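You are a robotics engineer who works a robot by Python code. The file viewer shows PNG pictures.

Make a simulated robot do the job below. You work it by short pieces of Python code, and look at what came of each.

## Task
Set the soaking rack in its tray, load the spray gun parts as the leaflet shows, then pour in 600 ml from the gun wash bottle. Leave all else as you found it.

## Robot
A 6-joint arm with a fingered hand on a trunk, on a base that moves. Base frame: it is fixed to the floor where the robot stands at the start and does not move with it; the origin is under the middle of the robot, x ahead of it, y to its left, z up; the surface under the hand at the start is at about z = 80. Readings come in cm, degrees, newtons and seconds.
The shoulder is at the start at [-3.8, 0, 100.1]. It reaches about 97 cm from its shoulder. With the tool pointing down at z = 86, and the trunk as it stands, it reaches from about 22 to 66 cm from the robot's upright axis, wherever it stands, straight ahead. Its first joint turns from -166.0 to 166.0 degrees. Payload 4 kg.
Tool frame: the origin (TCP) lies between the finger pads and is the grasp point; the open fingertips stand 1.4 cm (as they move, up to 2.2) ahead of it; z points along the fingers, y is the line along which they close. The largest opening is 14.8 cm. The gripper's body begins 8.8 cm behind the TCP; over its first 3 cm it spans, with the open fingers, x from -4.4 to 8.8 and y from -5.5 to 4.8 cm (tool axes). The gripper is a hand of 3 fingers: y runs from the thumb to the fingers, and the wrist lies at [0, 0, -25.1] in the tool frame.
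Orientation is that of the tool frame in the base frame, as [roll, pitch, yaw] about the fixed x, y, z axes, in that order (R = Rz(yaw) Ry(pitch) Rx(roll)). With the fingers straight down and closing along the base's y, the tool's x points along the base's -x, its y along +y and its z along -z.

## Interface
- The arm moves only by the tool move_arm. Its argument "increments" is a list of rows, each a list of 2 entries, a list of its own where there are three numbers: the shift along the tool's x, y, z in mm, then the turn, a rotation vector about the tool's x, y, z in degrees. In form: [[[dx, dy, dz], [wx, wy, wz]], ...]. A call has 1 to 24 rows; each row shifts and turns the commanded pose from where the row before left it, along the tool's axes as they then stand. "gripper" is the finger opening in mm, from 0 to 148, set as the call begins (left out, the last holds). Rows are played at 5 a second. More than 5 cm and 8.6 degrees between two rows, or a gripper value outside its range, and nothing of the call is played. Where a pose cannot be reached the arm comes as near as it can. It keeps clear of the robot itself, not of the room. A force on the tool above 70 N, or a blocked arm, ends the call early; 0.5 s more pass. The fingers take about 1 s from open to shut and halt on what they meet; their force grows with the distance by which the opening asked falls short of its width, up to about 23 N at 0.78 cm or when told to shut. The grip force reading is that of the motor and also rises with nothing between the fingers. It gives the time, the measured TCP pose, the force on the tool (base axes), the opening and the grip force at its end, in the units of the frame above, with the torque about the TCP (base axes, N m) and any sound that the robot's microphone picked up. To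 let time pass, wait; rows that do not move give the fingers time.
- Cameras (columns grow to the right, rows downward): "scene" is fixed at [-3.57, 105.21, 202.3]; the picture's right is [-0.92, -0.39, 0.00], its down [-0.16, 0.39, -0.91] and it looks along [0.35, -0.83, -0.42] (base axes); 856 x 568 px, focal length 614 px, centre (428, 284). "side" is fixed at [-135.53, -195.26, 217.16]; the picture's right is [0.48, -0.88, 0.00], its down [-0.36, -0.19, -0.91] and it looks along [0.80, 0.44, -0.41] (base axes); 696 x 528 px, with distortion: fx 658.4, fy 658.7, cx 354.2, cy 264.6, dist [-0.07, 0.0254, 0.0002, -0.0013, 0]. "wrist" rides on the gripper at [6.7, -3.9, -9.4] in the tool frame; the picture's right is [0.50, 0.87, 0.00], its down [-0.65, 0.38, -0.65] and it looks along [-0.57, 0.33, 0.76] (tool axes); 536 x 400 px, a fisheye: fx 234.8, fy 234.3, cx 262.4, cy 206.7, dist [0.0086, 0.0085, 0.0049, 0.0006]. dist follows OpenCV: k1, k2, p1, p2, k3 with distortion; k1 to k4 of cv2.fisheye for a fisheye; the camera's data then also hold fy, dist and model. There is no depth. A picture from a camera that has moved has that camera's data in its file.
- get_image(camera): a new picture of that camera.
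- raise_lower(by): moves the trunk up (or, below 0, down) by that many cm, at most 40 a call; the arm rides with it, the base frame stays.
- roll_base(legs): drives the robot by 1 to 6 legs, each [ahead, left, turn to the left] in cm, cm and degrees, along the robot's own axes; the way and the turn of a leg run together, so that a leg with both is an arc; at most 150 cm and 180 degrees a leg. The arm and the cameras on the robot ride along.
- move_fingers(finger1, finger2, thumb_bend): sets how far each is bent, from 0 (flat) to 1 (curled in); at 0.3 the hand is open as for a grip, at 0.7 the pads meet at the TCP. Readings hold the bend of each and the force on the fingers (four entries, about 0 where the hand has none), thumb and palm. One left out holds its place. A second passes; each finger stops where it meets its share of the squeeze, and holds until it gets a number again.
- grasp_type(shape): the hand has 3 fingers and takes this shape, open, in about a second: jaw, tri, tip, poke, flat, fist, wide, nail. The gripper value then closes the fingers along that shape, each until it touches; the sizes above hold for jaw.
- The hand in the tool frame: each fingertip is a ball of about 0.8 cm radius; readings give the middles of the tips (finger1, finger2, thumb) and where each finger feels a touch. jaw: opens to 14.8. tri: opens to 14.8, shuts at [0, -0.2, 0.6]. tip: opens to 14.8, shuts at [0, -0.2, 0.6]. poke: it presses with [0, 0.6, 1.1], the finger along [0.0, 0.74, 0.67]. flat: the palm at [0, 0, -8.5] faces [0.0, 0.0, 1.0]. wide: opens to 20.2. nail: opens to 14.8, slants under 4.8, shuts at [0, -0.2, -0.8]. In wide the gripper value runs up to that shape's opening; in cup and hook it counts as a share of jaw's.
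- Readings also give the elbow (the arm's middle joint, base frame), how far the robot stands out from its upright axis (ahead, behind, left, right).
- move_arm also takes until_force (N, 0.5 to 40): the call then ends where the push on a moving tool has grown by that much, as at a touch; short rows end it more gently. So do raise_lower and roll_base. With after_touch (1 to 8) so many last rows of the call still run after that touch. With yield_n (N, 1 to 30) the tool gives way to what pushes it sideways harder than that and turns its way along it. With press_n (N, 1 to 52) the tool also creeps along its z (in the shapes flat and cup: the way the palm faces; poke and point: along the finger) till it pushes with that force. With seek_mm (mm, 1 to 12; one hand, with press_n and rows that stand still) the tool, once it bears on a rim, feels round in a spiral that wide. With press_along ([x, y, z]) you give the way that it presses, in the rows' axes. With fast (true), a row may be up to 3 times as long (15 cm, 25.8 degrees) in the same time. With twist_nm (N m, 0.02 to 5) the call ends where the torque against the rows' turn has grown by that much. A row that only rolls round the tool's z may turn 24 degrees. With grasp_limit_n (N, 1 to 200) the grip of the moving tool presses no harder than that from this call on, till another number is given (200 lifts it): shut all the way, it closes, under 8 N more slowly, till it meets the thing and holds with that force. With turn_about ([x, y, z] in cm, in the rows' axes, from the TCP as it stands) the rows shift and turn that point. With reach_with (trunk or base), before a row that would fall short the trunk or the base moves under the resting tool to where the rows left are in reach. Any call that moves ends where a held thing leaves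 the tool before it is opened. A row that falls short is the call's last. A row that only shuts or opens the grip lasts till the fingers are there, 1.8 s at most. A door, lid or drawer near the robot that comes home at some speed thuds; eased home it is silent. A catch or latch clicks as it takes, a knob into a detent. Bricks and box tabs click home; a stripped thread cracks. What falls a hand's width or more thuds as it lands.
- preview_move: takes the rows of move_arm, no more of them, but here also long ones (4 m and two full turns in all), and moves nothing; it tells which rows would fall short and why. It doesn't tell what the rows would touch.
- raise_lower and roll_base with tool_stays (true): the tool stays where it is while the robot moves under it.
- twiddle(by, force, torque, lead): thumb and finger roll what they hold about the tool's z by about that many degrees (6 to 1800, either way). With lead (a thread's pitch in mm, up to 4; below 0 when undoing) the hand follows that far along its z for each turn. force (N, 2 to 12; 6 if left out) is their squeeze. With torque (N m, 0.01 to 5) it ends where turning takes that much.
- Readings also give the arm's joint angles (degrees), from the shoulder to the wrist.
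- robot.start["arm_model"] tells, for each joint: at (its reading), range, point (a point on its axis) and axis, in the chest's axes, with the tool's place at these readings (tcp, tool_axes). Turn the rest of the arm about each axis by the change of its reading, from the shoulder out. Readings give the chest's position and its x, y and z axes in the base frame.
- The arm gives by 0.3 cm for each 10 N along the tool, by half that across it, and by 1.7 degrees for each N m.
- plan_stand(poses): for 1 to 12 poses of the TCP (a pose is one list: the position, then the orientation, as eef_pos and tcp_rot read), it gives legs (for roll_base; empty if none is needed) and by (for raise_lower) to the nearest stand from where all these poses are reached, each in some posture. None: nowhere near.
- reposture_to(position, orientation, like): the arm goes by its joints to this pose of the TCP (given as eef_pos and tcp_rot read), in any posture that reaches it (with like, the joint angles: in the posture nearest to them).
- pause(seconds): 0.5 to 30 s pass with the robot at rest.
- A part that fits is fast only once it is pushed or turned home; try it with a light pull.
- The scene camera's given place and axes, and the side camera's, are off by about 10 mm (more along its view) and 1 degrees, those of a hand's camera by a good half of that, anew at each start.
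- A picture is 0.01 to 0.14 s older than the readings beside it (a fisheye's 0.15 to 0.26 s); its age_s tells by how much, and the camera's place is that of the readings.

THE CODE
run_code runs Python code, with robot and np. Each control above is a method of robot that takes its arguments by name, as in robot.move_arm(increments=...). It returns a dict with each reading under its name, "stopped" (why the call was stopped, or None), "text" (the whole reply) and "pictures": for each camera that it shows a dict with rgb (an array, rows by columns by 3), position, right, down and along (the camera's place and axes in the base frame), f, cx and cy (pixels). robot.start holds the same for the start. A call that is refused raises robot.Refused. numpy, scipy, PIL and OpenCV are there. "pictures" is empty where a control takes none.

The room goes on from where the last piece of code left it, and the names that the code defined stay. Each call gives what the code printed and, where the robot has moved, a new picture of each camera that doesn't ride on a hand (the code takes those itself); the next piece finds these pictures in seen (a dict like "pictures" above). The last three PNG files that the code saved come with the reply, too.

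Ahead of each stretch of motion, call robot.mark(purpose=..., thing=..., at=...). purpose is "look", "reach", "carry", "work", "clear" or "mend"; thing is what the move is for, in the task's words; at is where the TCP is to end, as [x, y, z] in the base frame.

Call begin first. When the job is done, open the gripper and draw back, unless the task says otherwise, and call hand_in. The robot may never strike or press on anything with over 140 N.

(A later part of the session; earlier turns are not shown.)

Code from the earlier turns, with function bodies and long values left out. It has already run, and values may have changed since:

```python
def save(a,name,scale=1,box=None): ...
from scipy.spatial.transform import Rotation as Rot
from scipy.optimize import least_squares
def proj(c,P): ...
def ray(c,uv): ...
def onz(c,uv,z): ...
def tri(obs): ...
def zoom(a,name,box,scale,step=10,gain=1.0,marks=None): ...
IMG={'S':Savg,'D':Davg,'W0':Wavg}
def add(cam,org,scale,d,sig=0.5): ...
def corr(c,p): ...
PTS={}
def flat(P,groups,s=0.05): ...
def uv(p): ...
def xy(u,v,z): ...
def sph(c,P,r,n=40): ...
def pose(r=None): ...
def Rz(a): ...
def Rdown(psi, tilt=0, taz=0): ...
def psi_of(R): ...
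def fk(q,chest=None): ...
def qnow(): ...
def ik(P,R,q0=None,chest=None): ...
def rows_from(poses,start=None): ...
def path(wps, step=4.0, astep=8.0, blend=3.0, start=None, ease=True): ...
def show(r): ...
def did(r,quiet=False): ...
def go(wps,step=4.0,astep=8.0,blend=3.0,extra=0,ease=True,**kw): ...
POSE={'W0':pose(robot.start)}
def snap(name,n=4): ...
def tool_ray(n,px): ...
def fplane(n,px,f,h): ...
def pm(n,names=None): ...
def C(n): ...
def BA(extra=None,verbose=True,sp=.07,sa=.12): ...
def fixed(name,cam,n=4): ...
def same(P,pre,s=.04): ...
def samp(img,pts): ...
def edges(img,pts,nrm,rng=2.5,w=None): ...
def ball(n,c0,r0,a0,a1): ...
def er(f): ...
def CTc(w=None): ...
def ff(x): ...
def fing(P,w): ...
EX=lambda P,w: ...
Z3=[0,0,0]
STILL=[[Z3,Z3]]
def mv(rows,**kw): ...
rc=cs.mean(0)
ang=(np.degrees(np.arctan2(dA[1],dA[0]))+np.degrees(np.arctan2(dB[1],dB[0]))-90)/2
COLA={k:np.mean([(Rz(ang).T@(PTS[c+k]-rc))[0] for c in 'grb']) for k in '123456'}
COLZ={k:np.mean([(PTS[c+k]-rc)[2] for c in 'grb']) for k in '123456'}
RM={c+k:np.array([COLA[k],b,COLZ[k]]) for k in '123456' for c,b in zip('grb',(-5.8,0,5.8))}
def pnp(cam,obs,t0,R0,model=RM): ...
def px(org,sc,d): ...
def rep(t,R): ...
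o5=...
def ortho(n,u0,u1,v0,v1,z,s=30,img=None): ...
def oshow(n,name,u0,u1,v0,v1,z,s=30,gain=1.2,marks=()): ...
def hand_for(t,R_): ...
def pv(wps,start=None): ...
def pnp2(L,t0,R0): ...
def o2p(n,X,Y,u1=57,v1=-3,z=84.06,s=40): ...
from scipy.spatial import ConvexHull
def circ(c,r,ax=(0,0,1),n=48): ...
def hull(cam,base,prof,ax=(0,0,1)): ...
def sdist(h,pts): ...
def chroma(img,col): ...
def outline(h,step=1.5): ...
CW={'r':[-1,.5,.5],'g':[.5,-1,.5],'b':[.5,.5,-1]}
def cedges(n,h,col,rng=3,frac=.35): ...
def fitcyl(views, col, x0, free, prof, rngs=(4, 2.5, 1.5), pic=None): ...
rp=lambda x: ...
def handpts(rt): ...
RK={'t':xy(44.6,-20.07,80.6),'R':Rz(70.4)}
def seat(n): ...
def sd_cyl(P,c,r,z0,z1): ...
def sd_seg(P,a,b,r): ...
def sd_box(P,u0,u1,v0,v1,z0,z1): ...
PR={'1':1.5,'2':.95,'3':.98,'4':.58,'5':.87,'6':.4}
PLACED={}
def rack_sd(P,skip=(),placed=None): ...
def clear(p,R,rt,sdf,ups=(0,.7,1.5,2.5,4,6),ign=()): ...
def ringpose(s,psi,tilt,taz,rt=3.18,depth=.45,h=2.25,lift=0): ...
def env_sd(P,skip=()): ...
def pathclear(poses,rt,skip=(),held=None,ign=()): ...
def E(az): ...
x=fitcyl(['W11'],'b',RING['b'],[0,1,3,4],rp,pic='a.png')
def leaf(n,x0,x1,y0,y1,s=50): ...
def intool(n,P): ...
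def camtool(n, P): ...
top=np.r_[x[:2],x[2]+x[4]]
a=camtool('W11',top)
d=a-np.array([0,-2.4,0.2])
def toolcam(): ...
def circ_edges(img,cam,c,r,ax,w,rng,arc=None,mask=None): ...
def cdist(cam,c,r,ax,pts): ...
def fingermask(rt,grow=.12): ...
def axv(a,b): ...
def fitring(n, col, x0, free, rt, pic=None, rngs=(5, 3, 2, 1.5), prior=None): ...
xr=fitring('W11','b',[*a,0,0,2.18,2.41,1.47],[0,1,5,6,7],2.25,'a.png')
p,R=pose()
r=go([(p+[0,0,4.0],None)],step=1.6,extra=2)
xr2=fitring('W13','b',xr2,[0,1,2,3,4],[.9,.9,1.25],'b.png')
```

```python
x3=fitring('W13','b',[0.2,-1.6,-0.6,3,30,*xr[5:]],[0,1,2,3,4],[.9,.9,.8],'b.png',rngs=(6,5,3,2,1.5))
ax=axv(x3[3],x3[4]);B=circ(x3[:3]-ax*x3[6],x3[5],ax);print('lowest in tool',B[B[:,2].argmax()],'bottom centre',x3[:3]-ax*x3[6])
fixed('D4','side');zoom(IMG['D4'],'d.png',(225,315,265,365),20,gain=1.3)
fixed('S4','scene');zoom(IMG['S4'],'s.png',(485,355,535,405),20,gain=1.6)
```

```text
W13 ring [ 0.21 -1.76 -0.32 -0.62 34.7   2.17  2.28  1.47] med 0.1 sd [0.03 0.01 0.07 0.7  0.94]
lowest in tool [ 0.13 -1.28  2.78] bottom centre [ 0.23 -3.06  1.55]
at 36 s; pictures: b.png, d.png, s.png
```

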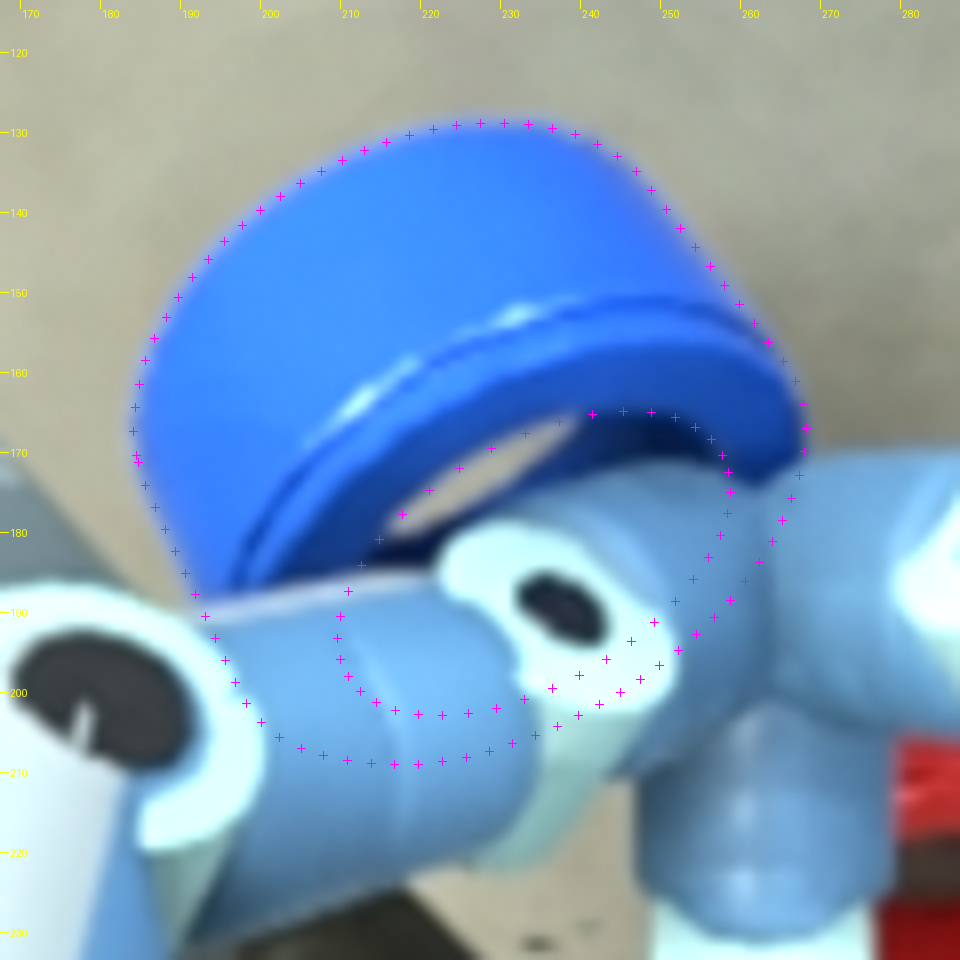

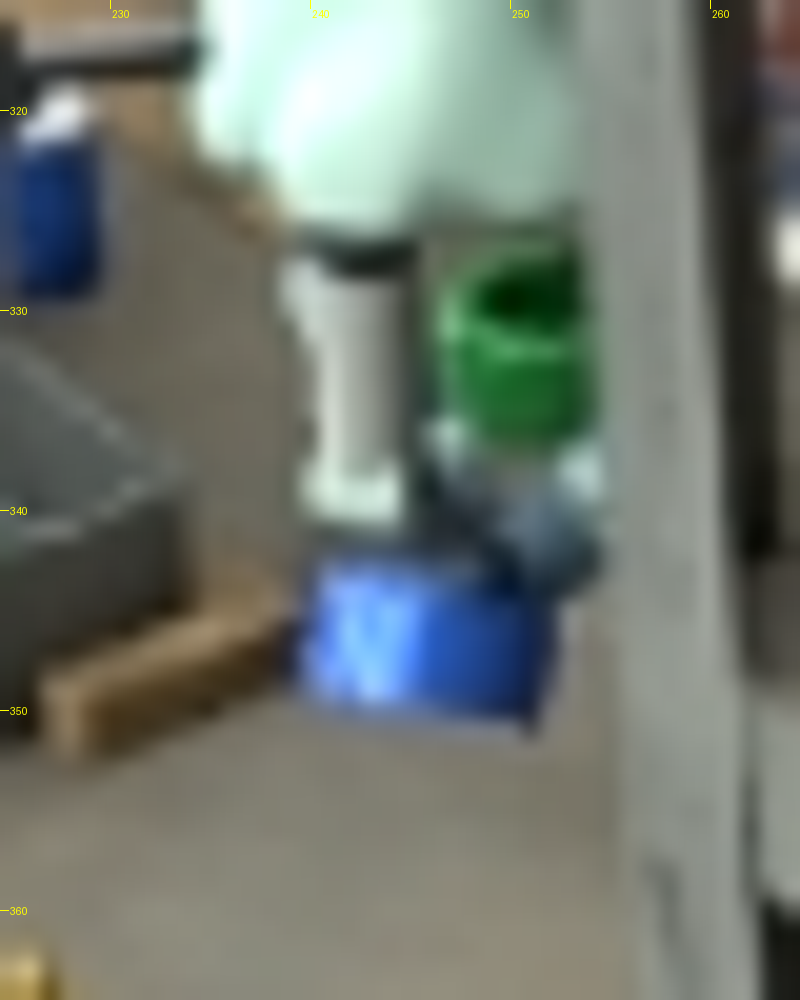

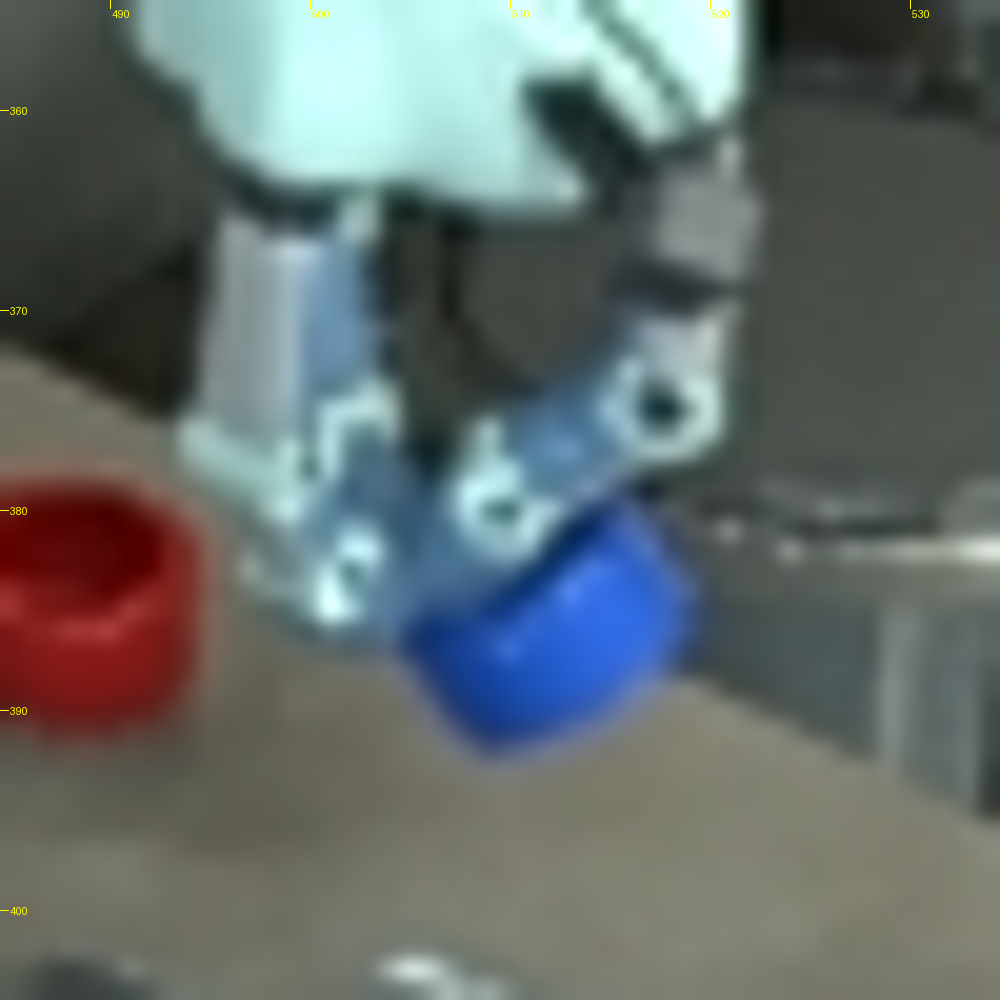

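```python
robot.mark(purpose='mend',thing='blue retaining ring',at=[36.6,-59.0,82.9])
r=mv([[[0,0,14],Z3],[[0,0,14],Z3],[[0,0,7],Z3],[[0,0,4],Z3]],until_force=3)
r=mv(STILL*3,gripper=44);print(r['fingertips'])
snap('W14');zoom(IMG['W14'],'w.png',(100,60,370,270),5.3,step=20)
```

```text
t 38.6 pos [ 36.71 -58.92  83.07] uv [ 54.65 -42.81] psi 130.4 zax [-0.0, 0.002, -1.0] F [-0.2, -0.5, 0.0] T [-0.04, 0.0, 0.01] w 0.45 gf 11.3 ff [0.1, 0.1, 0.1, 0.0, 19.7, 0.1] q [48.3, 24.4, 0.0, 102.7, 11.9, 46.0, -66.5] STOP: stopped in row 4: the force on the tool changed by as much as was asked; the commanded pose now lies on the row's line, as far along as the tool got
   > touch: [-, -, [0.02, -0.31, 0.82]]
   > joints allow a turn about the tool's z of: [240.0, -100.0]
   > stopped in row 4: the force on the tool changed by as much as was asked; the commanded pose now lies on the row's line, as far along as the tool got
t 40.0 pos [ 36.71 -58.92  83.08] uv [ 54.65 -42.81] psi 130.4 zax [-0.0, 0.002, -1.0] F [-0.2, 0.2, 0.4] T [0.01, 0.01, -0.02] w 4.5 gf 0.1 ff [0.0, 0.1, 0.0, 0.0, 0.1, 0.0] q [48.3, 24.4, 0.0, 102.7, 11.9, 46.0, -66.5] STOP: None
   > mean force: [0.04, 0.07, 0.07]
   > joints allow a turn about the tool's z of: [240.0, -100.0]
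[[2.59, 1.45, 0.55], [-2.67, 1.51, 0.58], [0.03, -2.99, 0.61]]
at 40 s; pictures: scene, side, w.png
```

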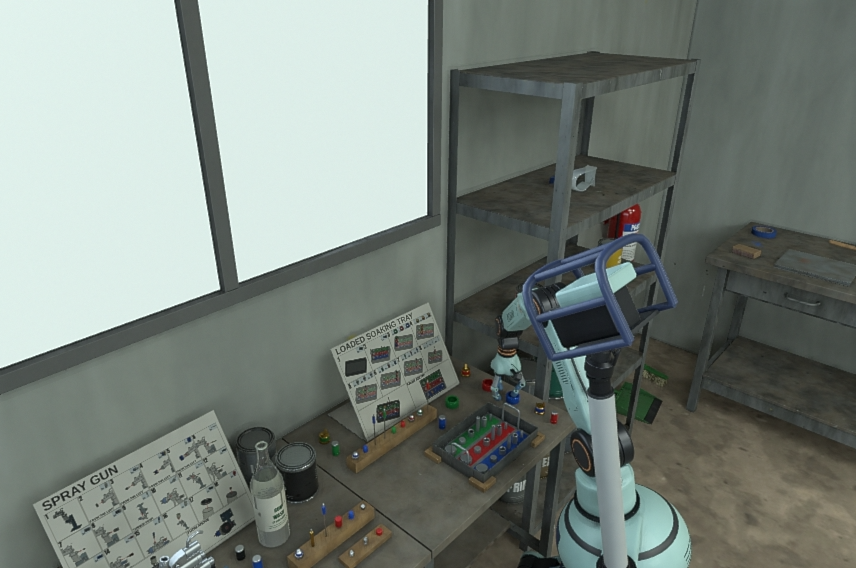

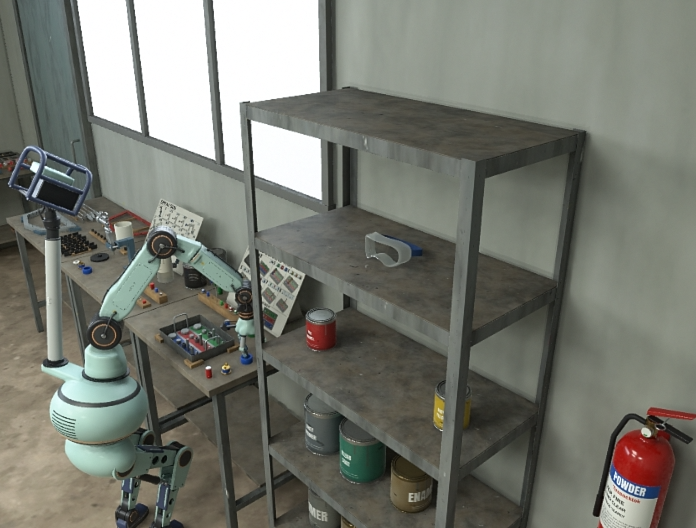

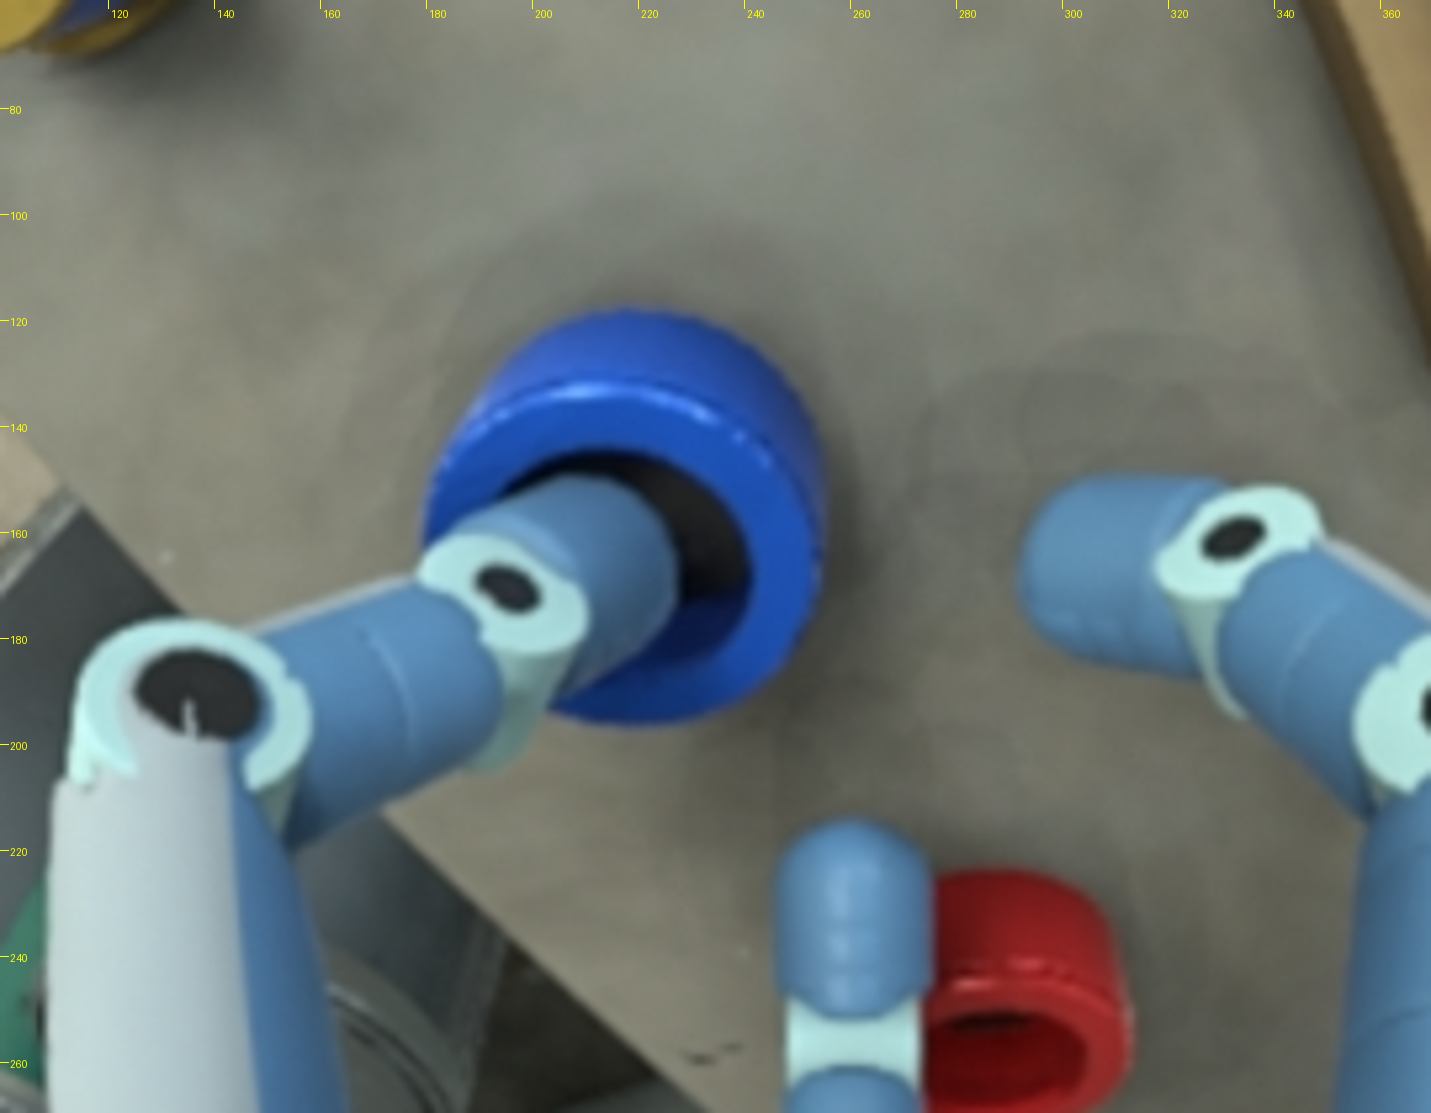

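```python
GEO=dict(hw=2.45,a0=-11.9,a1=12.1,A=[COLA[k] for k in '123456'],R=[1.55,.95,.98,.58,.87,.4],H=[COLZ[k] for k in '123456'])
ROWB={'g':-5.8,'r':0.,'b':5.8}
def camin(cam,t,R):
    c=dict(cam);c['position']=R.T@(np.asarray(cam['position'])-t)
    for k in('right','down','along'):c[k]=R.T@np.asarray(cam[k])
    return c
def rays(c,U):
    U=np.asarray(U,float);u=(U[:,0]-c['cx'])/c['f'];v=(U[:,1]-c['cy'])/c['fy'];td=np.hypot(u,v)+1e-12;k=c['dist'];th=td.copy()
    for i in range(15): th=td/(1+k[0]*th**2+k[1]*th**4+k[2]*th**6+k[3]*th**8)
    return np.outer(np.sin(th)*u/td,c['right'])+np.outer(np.sin(th)*v/td,c['down'])+np.outer(np.cos(th),c['along'])
def handmask(U,rt,grow=.3,extra=()):
    H,rad,lab=handpts(rt);k=CTc();ok=np.array([len(l)==2 for l in lab]);H,rad=H[ok],rad[ok]
    if len(extra): H=np.r_[H,[e[0] for e in extra]];rad=np.r_[rad,[e[1] for e in extra]]
    D=H-k['position'];L=np.linalg.norm(D,axis=1);D/=L[:,None];a=np.arcsin(np.minimum((rad+grow)/L,1))
    return (np.arccos(np.clip(rays(k,U)@D.T,-1,1))>a).all(1)&(U[:,1]<312)&(U[:,1]>4)&(np.hypot(U[:,0]-262,U[:,1]-206)<262)
def blocked(P,o,G,skip=None,tray=True,placed=None):
    s=np.linspace(.012,.75,45);Q=P[:,None]+s[None,:,None]*(o-P)[:,None];bad=np.zeros(len(P),bool)
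    for c,b in ROWB.items():
        for i,k in enumerate('123456'):
            d=np.hypot(Q[...,0]-G['A'][i],Q[...,1]-b)
            if c+k!=skip: bad|=((d<G['R'][i]+.22)&(Q[...,2]<G['H'][i]+.2)).any(1)
            if placed and c+k in placed: bad|=((d<placed[c+k][0]+.25)&(Q[...,2]<placed[c+k][1]+.2)).any(1)
    ha=np.abs(np.abs(Q[...,0])-12.35);bad|=((np.hypot(ha,np.abs(Q[...,1])-2.8)<.6)&(Q[...,2]<7.3)).any(1)|((np.hypot(ha,Q[...,2]-6.9)<.6)&(np.abs(Q[...,1])<3)).any(1)
    if tray: bad|=(((np.abs(Q[...,0])>13.1)|(np.abs(Q[...,1])>9.1))&(Q[...,2]<3.7)).any(1)
    return bad
def stripmodel(G):
    L=[]
    for c,b in ROWB.items():
        for s in(1,-1):
            for a in np.arange(-11.4,11.7,.4): L.append((c,0,s,a))
            for bb in np.arange(-2,2.01,.25): L.append((c,1,s,bb))
    return L
SM=stripmodel(GEO);SMc=np.array([l[0] for l in SM]);SMt=np.array([l[1] for l in SM]);SMs=np.array([l[2] for l in SM]);SMx=np.array([l[3] for l in SM]);SMb=np.array([ROWB[c] for c in SMc])
def strippts(G):
    P=np.where(SMt[:,None]==0,np.c_[SMx,SMb+SMs*G['hw'],0*SMx],np.c_[np.where(SMs>0,G['a1'],G['a0']),SMb+SMx,0*SMx])
    O=np.where(SMt[:,None]==0,np.c_[0*SMx,SMs,0*SMx],np.c_[SMs,0*SMx,0*SMx]);return P,O
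def postpts(G,i,b,o,tpl):
    # silhouette points: tpl rows (angle from the side that faces away from the camera, height share, outward z)
    c=np.array([G['A'][i],b]);d=c-o[:2];L=np.linalg.norm(d);a0=np.arctan2(d[1],d[0]);at=np.pi/2+np.arcsin(min(G['R'][i]/L,.99))
    ang=a0+tpl[:,0]*at;e=np.c_[np.cos(ang),np.sin(ang)];ch=.06*(np.abs(tpl[:,0])<.99)
    return np.c_[c+e*(G['R'][i]-ch[:,None]*.5),tpl[:,1]*G['H'][i]-ch*.5],np.c_[e,0*ang]
TPL=np.array([(a,1.) for a in np.linspace(-.9,.9,15)]+[(s,h) for s in(1,-1) for h in(.3,.45,.6,.75,.9)])
def rackfeat(n,cam,G,rt,rng,tray=True,placed=None,extra=()):
    o=cam['position'];F=[]
    def collect(P,O,cols,key,idx,Tn=None):
        U=proj(cam,P);N=proj(cam,P+.05*O)-U
        T=proj(cam,P+.05*(np.cross(O,[0,0,1]) if Tn is None else Tn))-U;T/=np.linalg.norm(T,axis=1)[:,None]+1e-9
        N=N-(N*T).sum(1)[:,None]*T;N/=np.linalg.norm(N,axis=1)[:,None]+1e-9
        ok=handmask(U,rt,extra=extra)
        for c in 'rgb':
            m=ok&(cols==c)
            if m.any():
                E_,g=edges(IMG[n],U[m],N[m],rng,np.array(CW[c])*(1 if key=='s' else -1));k=g>5
                if k.any(): F.append((key,idx[m][k],E_[k],N[m][k]))
    P,O=strippts(G);v=~blocked(P,o,G,None,tray,placed)
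    if v.any(): collect(P[v],O[v],SMc[v],'s',np.where(v)[0])
    for c,b in ROWB.items():
        for i,k in enumerate('123456'):
            if placed and c+k in placed: continue
            if np.hypot(G['A'][i]-o[0],b-o[1])<G['R'][i]+.6: continue
            P,O=postpts(G,i,b,o,TPL);B=o+(P-o)*(o[2]/(o[2]-P[:,2]))[:,None];B=B+.15*O
            cols=np.array(['-']*len(P))
            for cc,bb in ROWB.items(): cols[(np.abs(B[:,1]-bb)<G['hw']-.2)&(B[:,0]>G['a0']+.2)&(B[:,0]<G['a1']-.2)]=cc
            v=(cols!='-')&~blocked(B,o,G,c+k,tray,placed)
            Tn=np.where((np.abs(TPL[:,0])>.99)[:,None],np.array([0,0,1.]),np.cross(O,[0,0,1]))
            if v.any(): collect(P[v],O[v],cols[v],(i,b),np.where(v)[0],Tn[v])
    return F
def rackres(F,cam,G,o):
    SP=strippts(G)[0];P=np.concatenate([SP[idx] if key=='s' else postpts(G,key[0],key[1],o,TPL)[0][idx] for key,idx,_,_ in F])
    return ((proj(cam,P)-np.concatenate([f[2] for f in F]))*np.concatenate([f[3] for f in F])).sum(1)
def upd(t,R,x): return t+x[:3],Rot.from_rotvec(np.radians(x[3:6])).as_matrix()@R
def fitrack(n,t,R,rt,tray=True,placed=None,extra=(),pic=None,rngs=(7,4,2.5,1.5),quiet=False,level=None):
    # t,R: the rack in the tool frame; level: its up axis in the tool frame as the readings give it
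    k=CTc()
    for rng in rngs:
        cam=camin(k,t,R);F=rackfeat(n,cam,GEO,rt,rng,tray,placed,extra)
        def f(x):
            tt,RR=upd(t,R,x);e=rackres(F,camin(k,tt,RR),GEO,cam['position'])
            return e if level is None else np.r_[e,np.degrees(RR[:,2]-level)*2]
        s=least_squares(f,np.zeros(6),loss='cauchy',f_scale=max(.4,rng/5));t,R=upd(t,R,s.x)
    if not quiet: print(n,'rack fit: n',len(s.fun),'posts',sum(len(f[1]) for f in F if f[0]!='s'),'med',np.median(np.abs(s.fun)).round(2),'sd',np.sqrt(np.diag(np.linalg.pinv(s.jac.T@s.jac))).round(3))
    if pic: zoom(IMG[n],pic,(0,0,536,340),2.7,step=20,marks=np.concatenate([f[2] for f in F]))
    return t,R,F
def racktool(n,t,R):
    c=C(n);M=np.array([c['right'],c['down'],c['along']]);k=CTc();Q=np.array([k['right'],k['down'],k['along']]).T@M
    return camtool(n,t),Q@R
init={}
init['W3']=(racktool('W3',PTS['nr3']-[0,0,1.74]+Rz(-20.5)@[.19,0,0],Rz(-20.5)),2.55,False)
init['W5']=(racktool('W5',*pnp(C('W5'),o5,np.array([42.98,-7.89,81.78]),Rz(-26))),1.6,False)
init['W9']=(racktool('W9',np.array([35.1,-34.1,80.74]),Rz(70.4)),1.6,True)
init['W10']=(racktool('W10',np.array([35.1,-34.1,80.7]),Rz(70.4)),2.25,True)
init['W1']=(racktool('W1',rc,Rz(ang)),4.0,False)
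RP={n:fitrack(n,*v[0],v[1],v[2]) for n,v in init.items()}
def packG(G): return np.r_[G['hw'],G['a0'],G['a1'],G['A'],G['R'],G['H']]
def unG(y): return dict(hw=y[0],a0=y[1],a1=y[2],A=list(y[3:9]),R=list(y[9:15]),H=list(y[15:21]))
for it,rng in enumerate((4,2.5,1.5,1.5)):
    k=CTc();ns=list(RP);cams={n:camin(k,*RP[n][:2]) for n in ns};Fs={n:rackfeat(n,cams[n],GEO,init[n][1],rng,init[n][2]) for n in ns};y0=packG(GEO)
    def f(x):
        G=unG(x[:21]);return np.concatenate([rackres(Fs[n],camin(k,*upd(*RP[n][:2],x[21+6*i:27+6*i])),G,cams[n]['position']) for i,n in enumerate(ns)]+[[(G['A'][2]+.19)*100]])
    s=least_squares(f,np.r_[y0,np.zeros(6*len(ns))],loss='cauchy',f_scale=.4,max_nfev=15);GEO.update(unG(s.x[:21]))
    for i,n in enumerate(ns): RP[n]=(*upd(*RP[n][:2],s.x[21+6*i:27+6*i]),Fs[n])
print({k:np.round(v,3).tolist() for k,v in GEO.items()},np.median(np.abs(s.fun)))
RP['W10']=fitrack('W10',*RP['W10'][:2],2.25,pic='a.png')
for n in RP:
    p,R=POSE[n];rep(p+R@RP[n][0],R@RP[n][1])
```

```text
pnp rms 0.49 0.91
W3 rack fit: n 441 posts 220 med 0.48 sd [0.01 0.01 0.02 0.2  0.16 0.08]
W5 rack fit: n 359 posts 158 med 0.58 sd [0.01 0.01 0.03 0.17 0.19 0.07]
W9 rack fit: n 315 posts 124 med 0.48 sd [0.01 0.01 0.02 0.19 0.14 0.07]
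W10 rack fit: n 469 posts 243 med 0.49 sd [0.01 0.01 0.03 0.18 0.22 0.09]
W1 rack fit: n 676 posts 328 med 0.28 sd [0.01 0.01 0.05 0.28 0.24 0.08]
{'hw': 2.391, 'a0': -11.838, 'a1': 11.916, 'A': [9.529, 4.094, -0.19, -3.376, -6.468, -9.959], 'R': [1.783, 1.034, 0.994, 0.553, 0.806, 0.438], 'H': [0.859, 1.334, 1.836, 5.039, 3.061, 2.315]} 0.09790287735965852
W10 rack fit: n 456 posts 237 med 0.1 sd [0.01 0.01 0.02 0.12 0.13 0.04]
rack at [42.85 -8.09 80.01] [43.04  7.05] yaw -20.92 slope a -0.01 b 0.06
rack at [43.02 -7.93 81.9 ] [43.14  7.27] yaw -26.66 slope a -3.37 b -1.18
rack at [ 34.95 -34.12  80.72] [ 44.51 -20.11] yaw 70.27 slope a -0.04 b 0.08
rack at [ 34.9  -34.19  81.01] [ 44.49 -20.19] yaw 70.44 slope a 0.02 b 0.20
rack at [ 48.49 -10.99  80.34] [49.32  6.26] yaw -20.32 slope a 0.00 b -0.18
at 40 s; pictures: a.png
```

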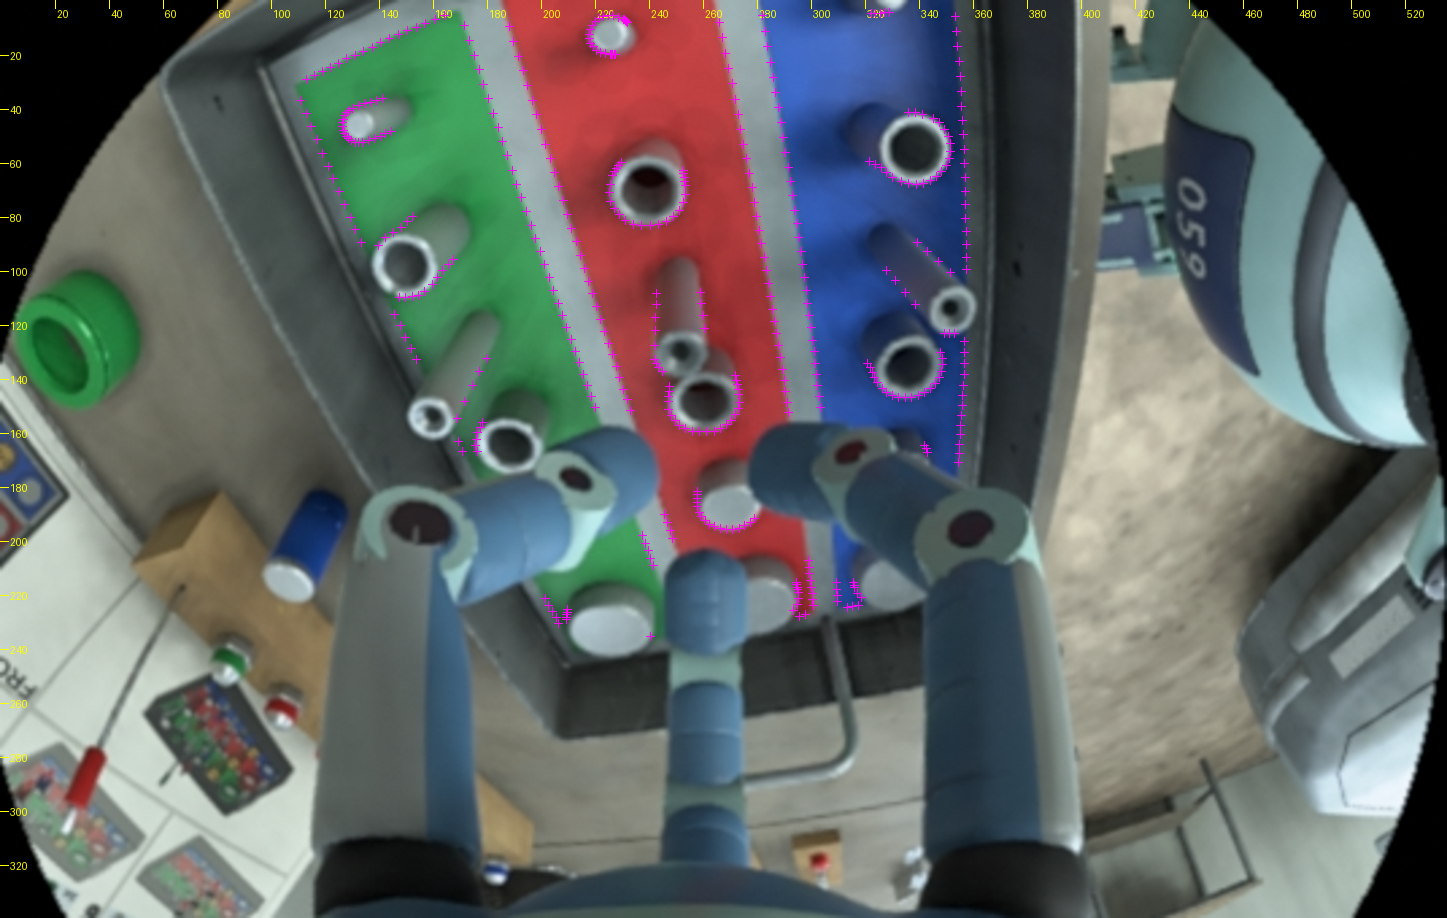

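```python
GEO['H'][0]=.95
for i,k in enumerate('123456'):
    PR[k]=GEO['R'][i]
    for c,b in ROWB.items(): RM[c+k]=np.array([GEO['A'][i],b,GEO['H'][i]])
RK.update(t=np.array([34.94,-34.14,80.65]),R=Rz(70.35))
for n,q in [('W10',(828/2.7,620/2.7)),('W1',(220+326/6.5,5+1300/6.5)),('W1',(220+563/6.5,5+1332/6.5)),('W1',(220+572/6.5,5+157/6.5)),('W1',(220+897/6.5,5+247/6.5)),('W3',(862/2.7,706/2.7))]:
    print(n,onz(camin(CTc(),*RP[n][:2]),np.array(q)-.5,0))
c=camin(CTc(),*RP['W10'][:2])
for q in [(845,700),(850,745),(790,777),(750,781)]:
    d=ray(c,np.array(q)/2.7-.5);print(c['position']+d*(12.35-c['position'][0])/d[0])
xr4=fitring('W14','b',[0.1,-3.1,.55,0,0,*xr[5:]],[0,1,2,3,4],3.3)
RG=(2.18,2.3)
for name,placed in [('b1',{}),('g1',{'b1':RG}),('r1',{'g1':RG,'b1':RG})]:
    sdf=lambda W:rack_sd(W,(name,),placed);s=seat(name)
    for tilt in (0,4,7):
        best=[]
        for psi_ in range(0,120,2):
            for taz in (range(0,360,15) if tilt else [0]):
                p,R=ringpose(s,psi_,tilt,taz,rt=3.08,depth=.55,h=2.3,lift=.1)
                best.append((clear(p,R,3.08,sdf,ups=(0,1,2,3.5),ign=('plate',)),psi_,taz))
        print(name,list(placed),tilt,max(best))
```

```text
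W10 [12.55  2.93  0.  ]
W1 [12.3  -2.91  0.  ]
W1 [12.47  2.93  0.  ]
W1 [-12.36  -2.92   0.  ]
W1 [-12.35   2.86   0.  ]
W3 [12.57  3.08  0.  ]
[12.35  2.9   4.2 ]
[12.35  2.74  6.17]
[12.35  0.36  7.06]
[12.35 -1.12  6.98]
W14 ring [ 0.19 -3.07  0.48  0.11  0.22  2.17  2.28  1.47] med 0.1 sd [0.01 0.01 0.02 0.22 0.25]
b1 [] 0 ((-0.08, 'wnear', 't1'), 50, 0)
b1 [] 4 ((0.06, 'wnear', 't1'), 50, 300)
b1 [] 7 ((0.1, 'wleft', 't1'), 46, 255)
g1 ['b1'] 0 ((-0.03, 'wleft', '11'), 88, 0)
g1 ['b1'] 4 ((0.13, 'wleft', '11'), 88, 225)
g1 ['b1'] 7 ((0.17, 'wfar', '11'), 86, 210)
r1 ['g1', 'b1'] 0 ((-0.29, 'h1', 't1'), 70, 0)
r1 ['g1', 'b1'] 4 ((-0.16, 'h1', 't1'), 70, 240)
r1 ['g1', 'b1'] 7 ((-0.08, 'h1', 't0'), 70, 240)
at 40 s; pictures: none, as the robot has not moved
```

```python
def rack_sd(P,skip=(),placed=None):
    D={};z=RK['t'][2];pl=(PLACED if placed is None else placed)
    for c in 'grb':
        for k in '123456':
            n=c+k
            if n in skip: continue
            D[n]=sd_cyl(P,seat(n),PR[k],z,z+RM[n][2])
            if n in pl: D[n]=np.minimum(D[n],sd_cyl(P,seat(n),pl[n][0],z,z+pl[n][1]))
    for s in (1,-1):
        A=[RK['t']+RK['R']@np.array([s*12.38,b,h]) for b,h in((-2.9,0),(-2.9,7),(2.9,7),(2.9,0))]
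        D['h%d'%s]=np.min([sd_seg(P,A[i],A[i+1],.26) for i in range(3)],0)
    D['wfar']=sd_box(P,53.95,54.2,-33.6,-6.4,80,84.1);D['wnear']=sd_box(P,34.95,35.2,-33.6,-6.4,80,84.1)
    D['wleft']=sd_box(P,35,54.2,-6.7,-6.45,80,84.1);D['wright']=sd_box(P,35,54.2,-33.65,-33.4,80,84.1)
    D['plate']=P[:,2]-z
    return D
p,R=pose();top=p+R@xr4[:3];print(top)
pg,Rg=ringpose(top-[0,0,2.28],132,4,262,rt=3.08,depth=.6,h=2.28)
robot.mark(purpose='mend',thing='blue retaining ring',at=pg.round(1).tolist())
r=go([(p+[0,0,2.0],None)],step=2)
r=go([(pg+[0,0,2.6],Rg),(pg,Rg)],step=1.6,astep=4,blend=.8,gripper=58,extra=1)
snap('W15');xr5=fitring('W15','b',[*(Rg.T@(top-pg)),*np.degrees((Rg.T@[0,0,1])[:2]),*xr[5:]],[0,1,2,3,4],3.95,'b.png');print(Rg.T@(top-pg))
```

```text
[ 33.65 -59.29  82.6 ]
t 40.8 pos [ 36.52 -58.9   85.1 ] uv [ 54.46 -42.86] psi 130.4 zax [-0.0, 0.002, -1.0] F [0.1, -0.3, -1.0] T [-0.01, -0.02, 0.02] w 4.49 gf 0.1 ff [0.0, 0.0, 0.0, 0.0, 0.0, 0.0] q [48.8, 22.4, 0.0, 102.1, 11.5, 48.6, -66.3] STOP: None
   > joints allow a turn about the tool's z of: [230.0, -100.0]
t 42.0 pos [ 33.71 -59.42  82.52] uv [ 52.   -44.31] psi 131.9 zax [0.005, 0.067, -0.998] F [0.3, -0.3, 0.7] T [-0.02, -0.01, 0.01] w 5.78 gf 0.0 ff [0.1, 0.0, 0.0, 0.1, 0.0, 0.0] q [52.5, 25.1, 0.0, 104.0, 15.7, 48.1, -75.0] STOP: None
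   > joints allow a turn about the tool's z of: [240.0, -90.0]
W15 ring [ 0.02 -0.13  0.4   4.3   1.    2.17  2.28  1.47] med 0.1 sd [0.01 0.01 0.02 0.23 0.24]
[ 0.05  0.02 -0.21]
at 42 s; pictures: scene, side, b.png
```

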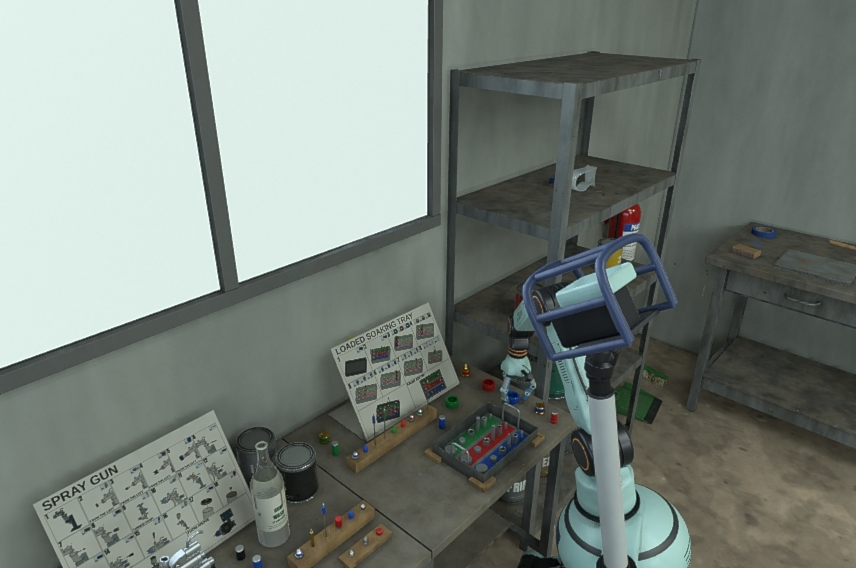

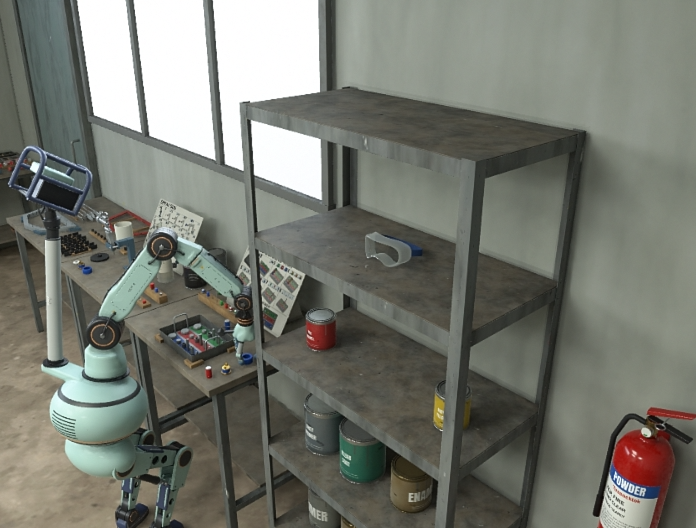

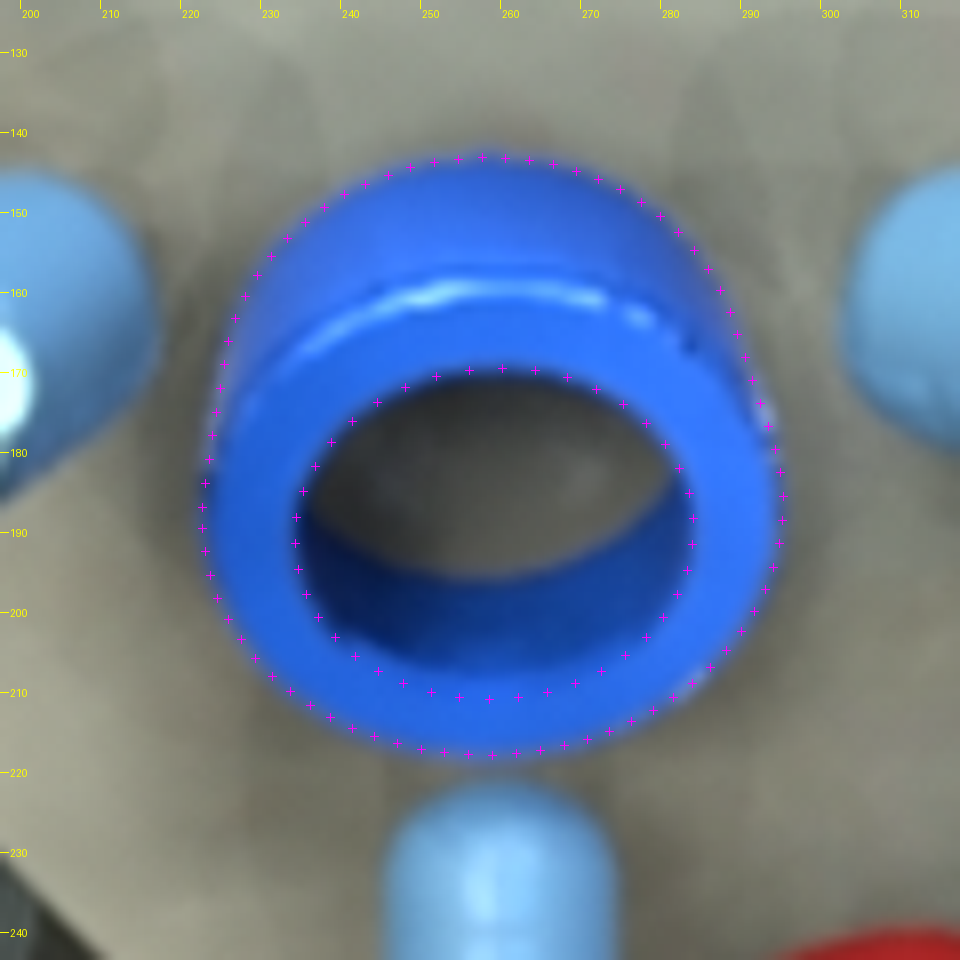

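```python
xr[5:]=[2.2,2.3,1.49]
r=mv([[[0,-0.8,3.2],Z3]])
r=mv(STILL*5,gripper=0,grasp_limit_n=10);print(r['fingertips'])
snap('W15');xr5=fitring('W15','b',[0,0,-.2,4,1,*xr[5:]],[0,1,2,3,4],3.1,'b.png')
```

```text
t 42.5 pos [ 33.47 -59.36  82.12] uv [ 51.75 -44.33] psi 131.9 zax [0.005, 0.067, -0.998] F [0.1, -0.8, -0.2] T [-0.02, -0.04, 0.01] w 5.78 gf 0.0 ff [0.1, 0.0, 0.0, 0.0, 0.0, 0.0] q [52.6, 25.3, 0.0, 104.2, 15.8, 47.6, -75.2] STOP: None
   > joints allow a turn about the tool's z of: [240.0, -90.0]
t 44.5 pos [ 33.47 -59.36  82.13] uv [ 51.75 -44.33] psi 131.9 zax [0.005, 0.067, -0.998] F [0.3, -0.7, -0.4] T [-0.01, 0.0, 0.0] w 4.17 gf 9.7 ff [7.7, 8.0, 0.0, 0.0, 8.1, 0.0] q [52.6, 25.3, 0.0, 104.2, 15.8, 47.6, -75.2] STOP: None
   > mean force: [0.06, 0.11, 0.18]
   > touch: [[1.9, 1.24, 0.48], [-2.06, 1.14, 0.6], [0.14, -2.24, 0.52]]
   > joints allow a turn about the tool's z of: [240.0, -90.0]
[[2.36, 1.37, 0.5], [-2.52, 1.38, 0.53], [0.01, -2.69, 0.58]]
W15 ring [ 0.08 -0.04 -0.28  3.5   0.4   2.2   2.3   1.49] med 0.12 sd [0.01 0.01 0.02 0.26 0.3 ]
at 45 s; pictures: scene, side, b.png
```

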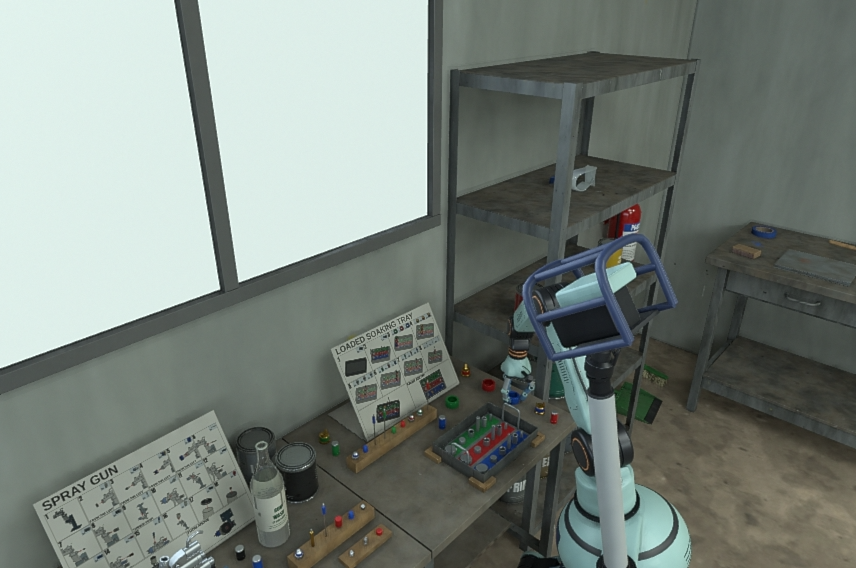

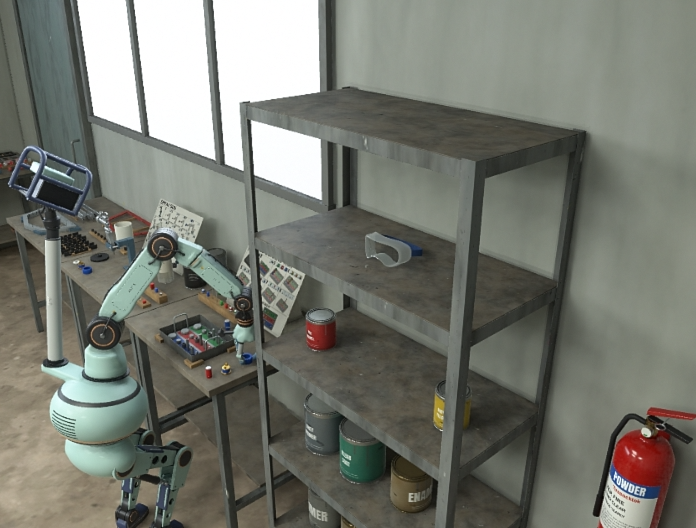

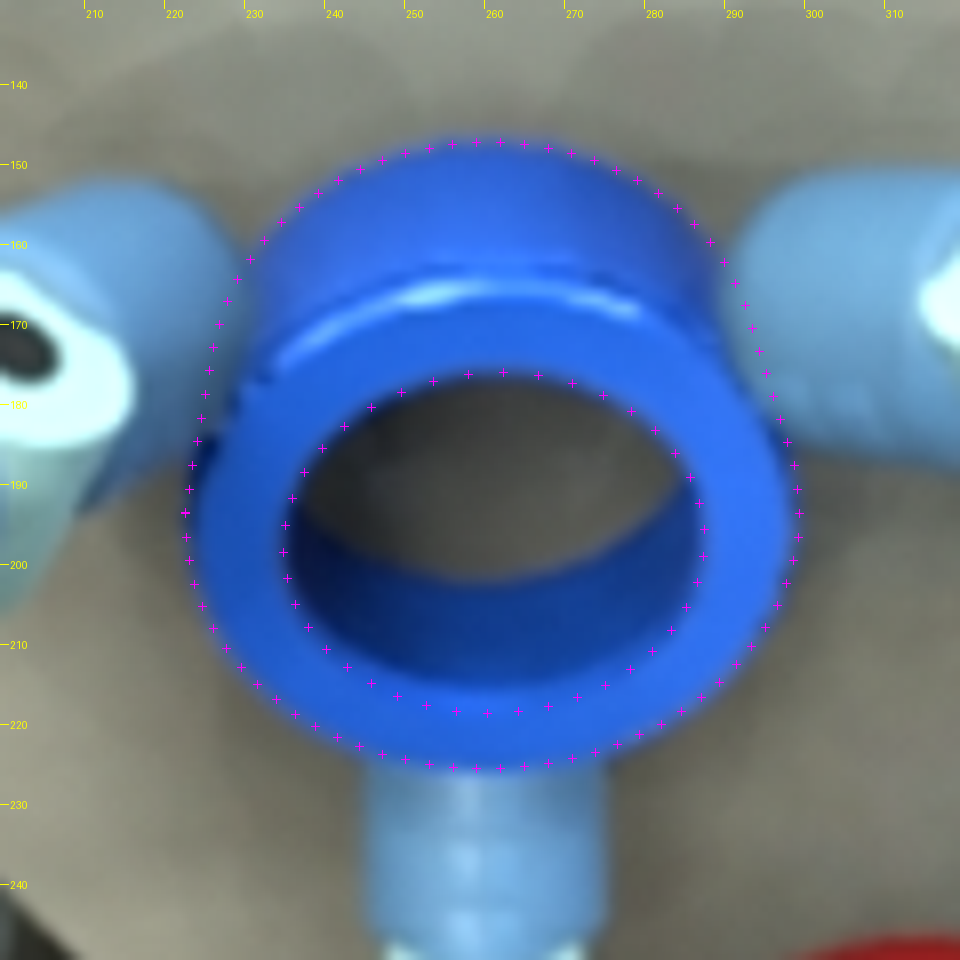

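```python
def held_ring(x): 
    ax=axv(x[3],x[4]);return [(c,.6) for h in(.6,1.7) for c in circ(x[:3]-ax*h,1.6,ax,10)]
def align(R0,ax):
    # the orientation nearest to R0 in which the held part's axis (tool frame) stands upright
    a=R0@ax;v=np.cross(a,[0,0,1.]);s=np.linalg.norm(v)
    return Rot.from_rotvec(v/(s+1e-12)*np.arcsin(min(s,1))).as_matrix()@R0
ax=axv(xr5[3],xr5[4]);bot=xr5[:3]-ax*2.3
Rp=align(Rdown(170,4,300),ax);ph=seat('b1')+[0,0,2.6]-Rp@bot
robot.mark(purpose='carry',thing='blue retaining ring',at=(ph-[0,0,2.6]).round(1).tolist())
p,R=pose()
wps=[(p+[0,0,4],None),(np.r_[p[:2],92]+xy(-1,4,0),Rz(5)@R),(np.r_[ph[:2],92.0],Rp),(ph,Rp)]
print(pathclear(path(wps),3.05,('ring_b',),held_ring(xr5)),len(path(wps)),ik(ph,Rp))
r=go(wps,extra=3)
snap('W16')
x6=fitring('W16','b',xr5,[0,1,2,3,4],3.1)
def rack_now(n,rt,extra=(),pic=None,**kw):
    p,R=POSE[n];t,Q=racktool(n,RK['t'],RK['R'])
    t,Q,F=fitrack(n,t,Q,rt,True,PLACED,extra,pic,level=R.T@[0,0,1.],**kw);rep(p+R@t,R@Q);return t,Q
def ringblk(x): ax=axv(x[3],x[4]);return [(x[:3]-ax*h,2.3) for h in(.4,1.15,1.9)]
t,Q=rack_now('W16',3.1,ringblk(x6),'a.png')
ax=axv(x6[3],x6[4]);bot=x6[:3]-ax*2.3
print('ring bottom in rack',Q.T@(bot-t)-RM['b1']*[1,1,0],'tilt',np.degrees(Q.T@ax)[:2])
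```

```text
(0.68, 'wnear', '10', 13) 14 (array([  3.82,  -2.93, 137.1 ,   5.19,  37.24, -57.95]), np.float64(3.701540102898777e-06))
t 48.0 pos [ 32.9  -23.19  85.21] uv [ 38.85 -10.54] psi 169.9 zax [-0.037, 0.045, -0.998] F [-0.4, 0.6, -0.4] T [0.01, 0.02, -0.01] w 4.14 gf 9.5 ff [7.4, 8.2, 0.0, 0.1, 7.2, 0.1] q [3.5, -2.8, 0.0, 137.0, 5.2, 36.9, -57.6] STOP: None
   > mean force: [-0.14, 0.18, -0.57]
   > touch: [[1.94, 1.33, 0.48], [-2.12, 1.09, 0.56], [0.11, -2.24, 0.53]]
   > joints allow a turn about the tool's z of: [230.0, -110.0]
W16 ring [ 0.06 -0.   -0.3   3.15  0.24  2.2   2.3   1.49] med 0.1 sd [0.01 0.01 0.02 0.26 0.36]
W16 rack fit: n 228 posts 122 med 0.1 sd [0.03 0.01 0.02 0.11 0.14 0.11]
rack at [ 35.01 -34.16  80.78] [ 44.58 -20.13] yaw 70.36 slope a -0.06 b -0.12
ring bottom in rack [ 0.12 -0.09  2.45] tilt [-0.45 -0.14]
at 48 s; pictures: scene, side, a.png
```

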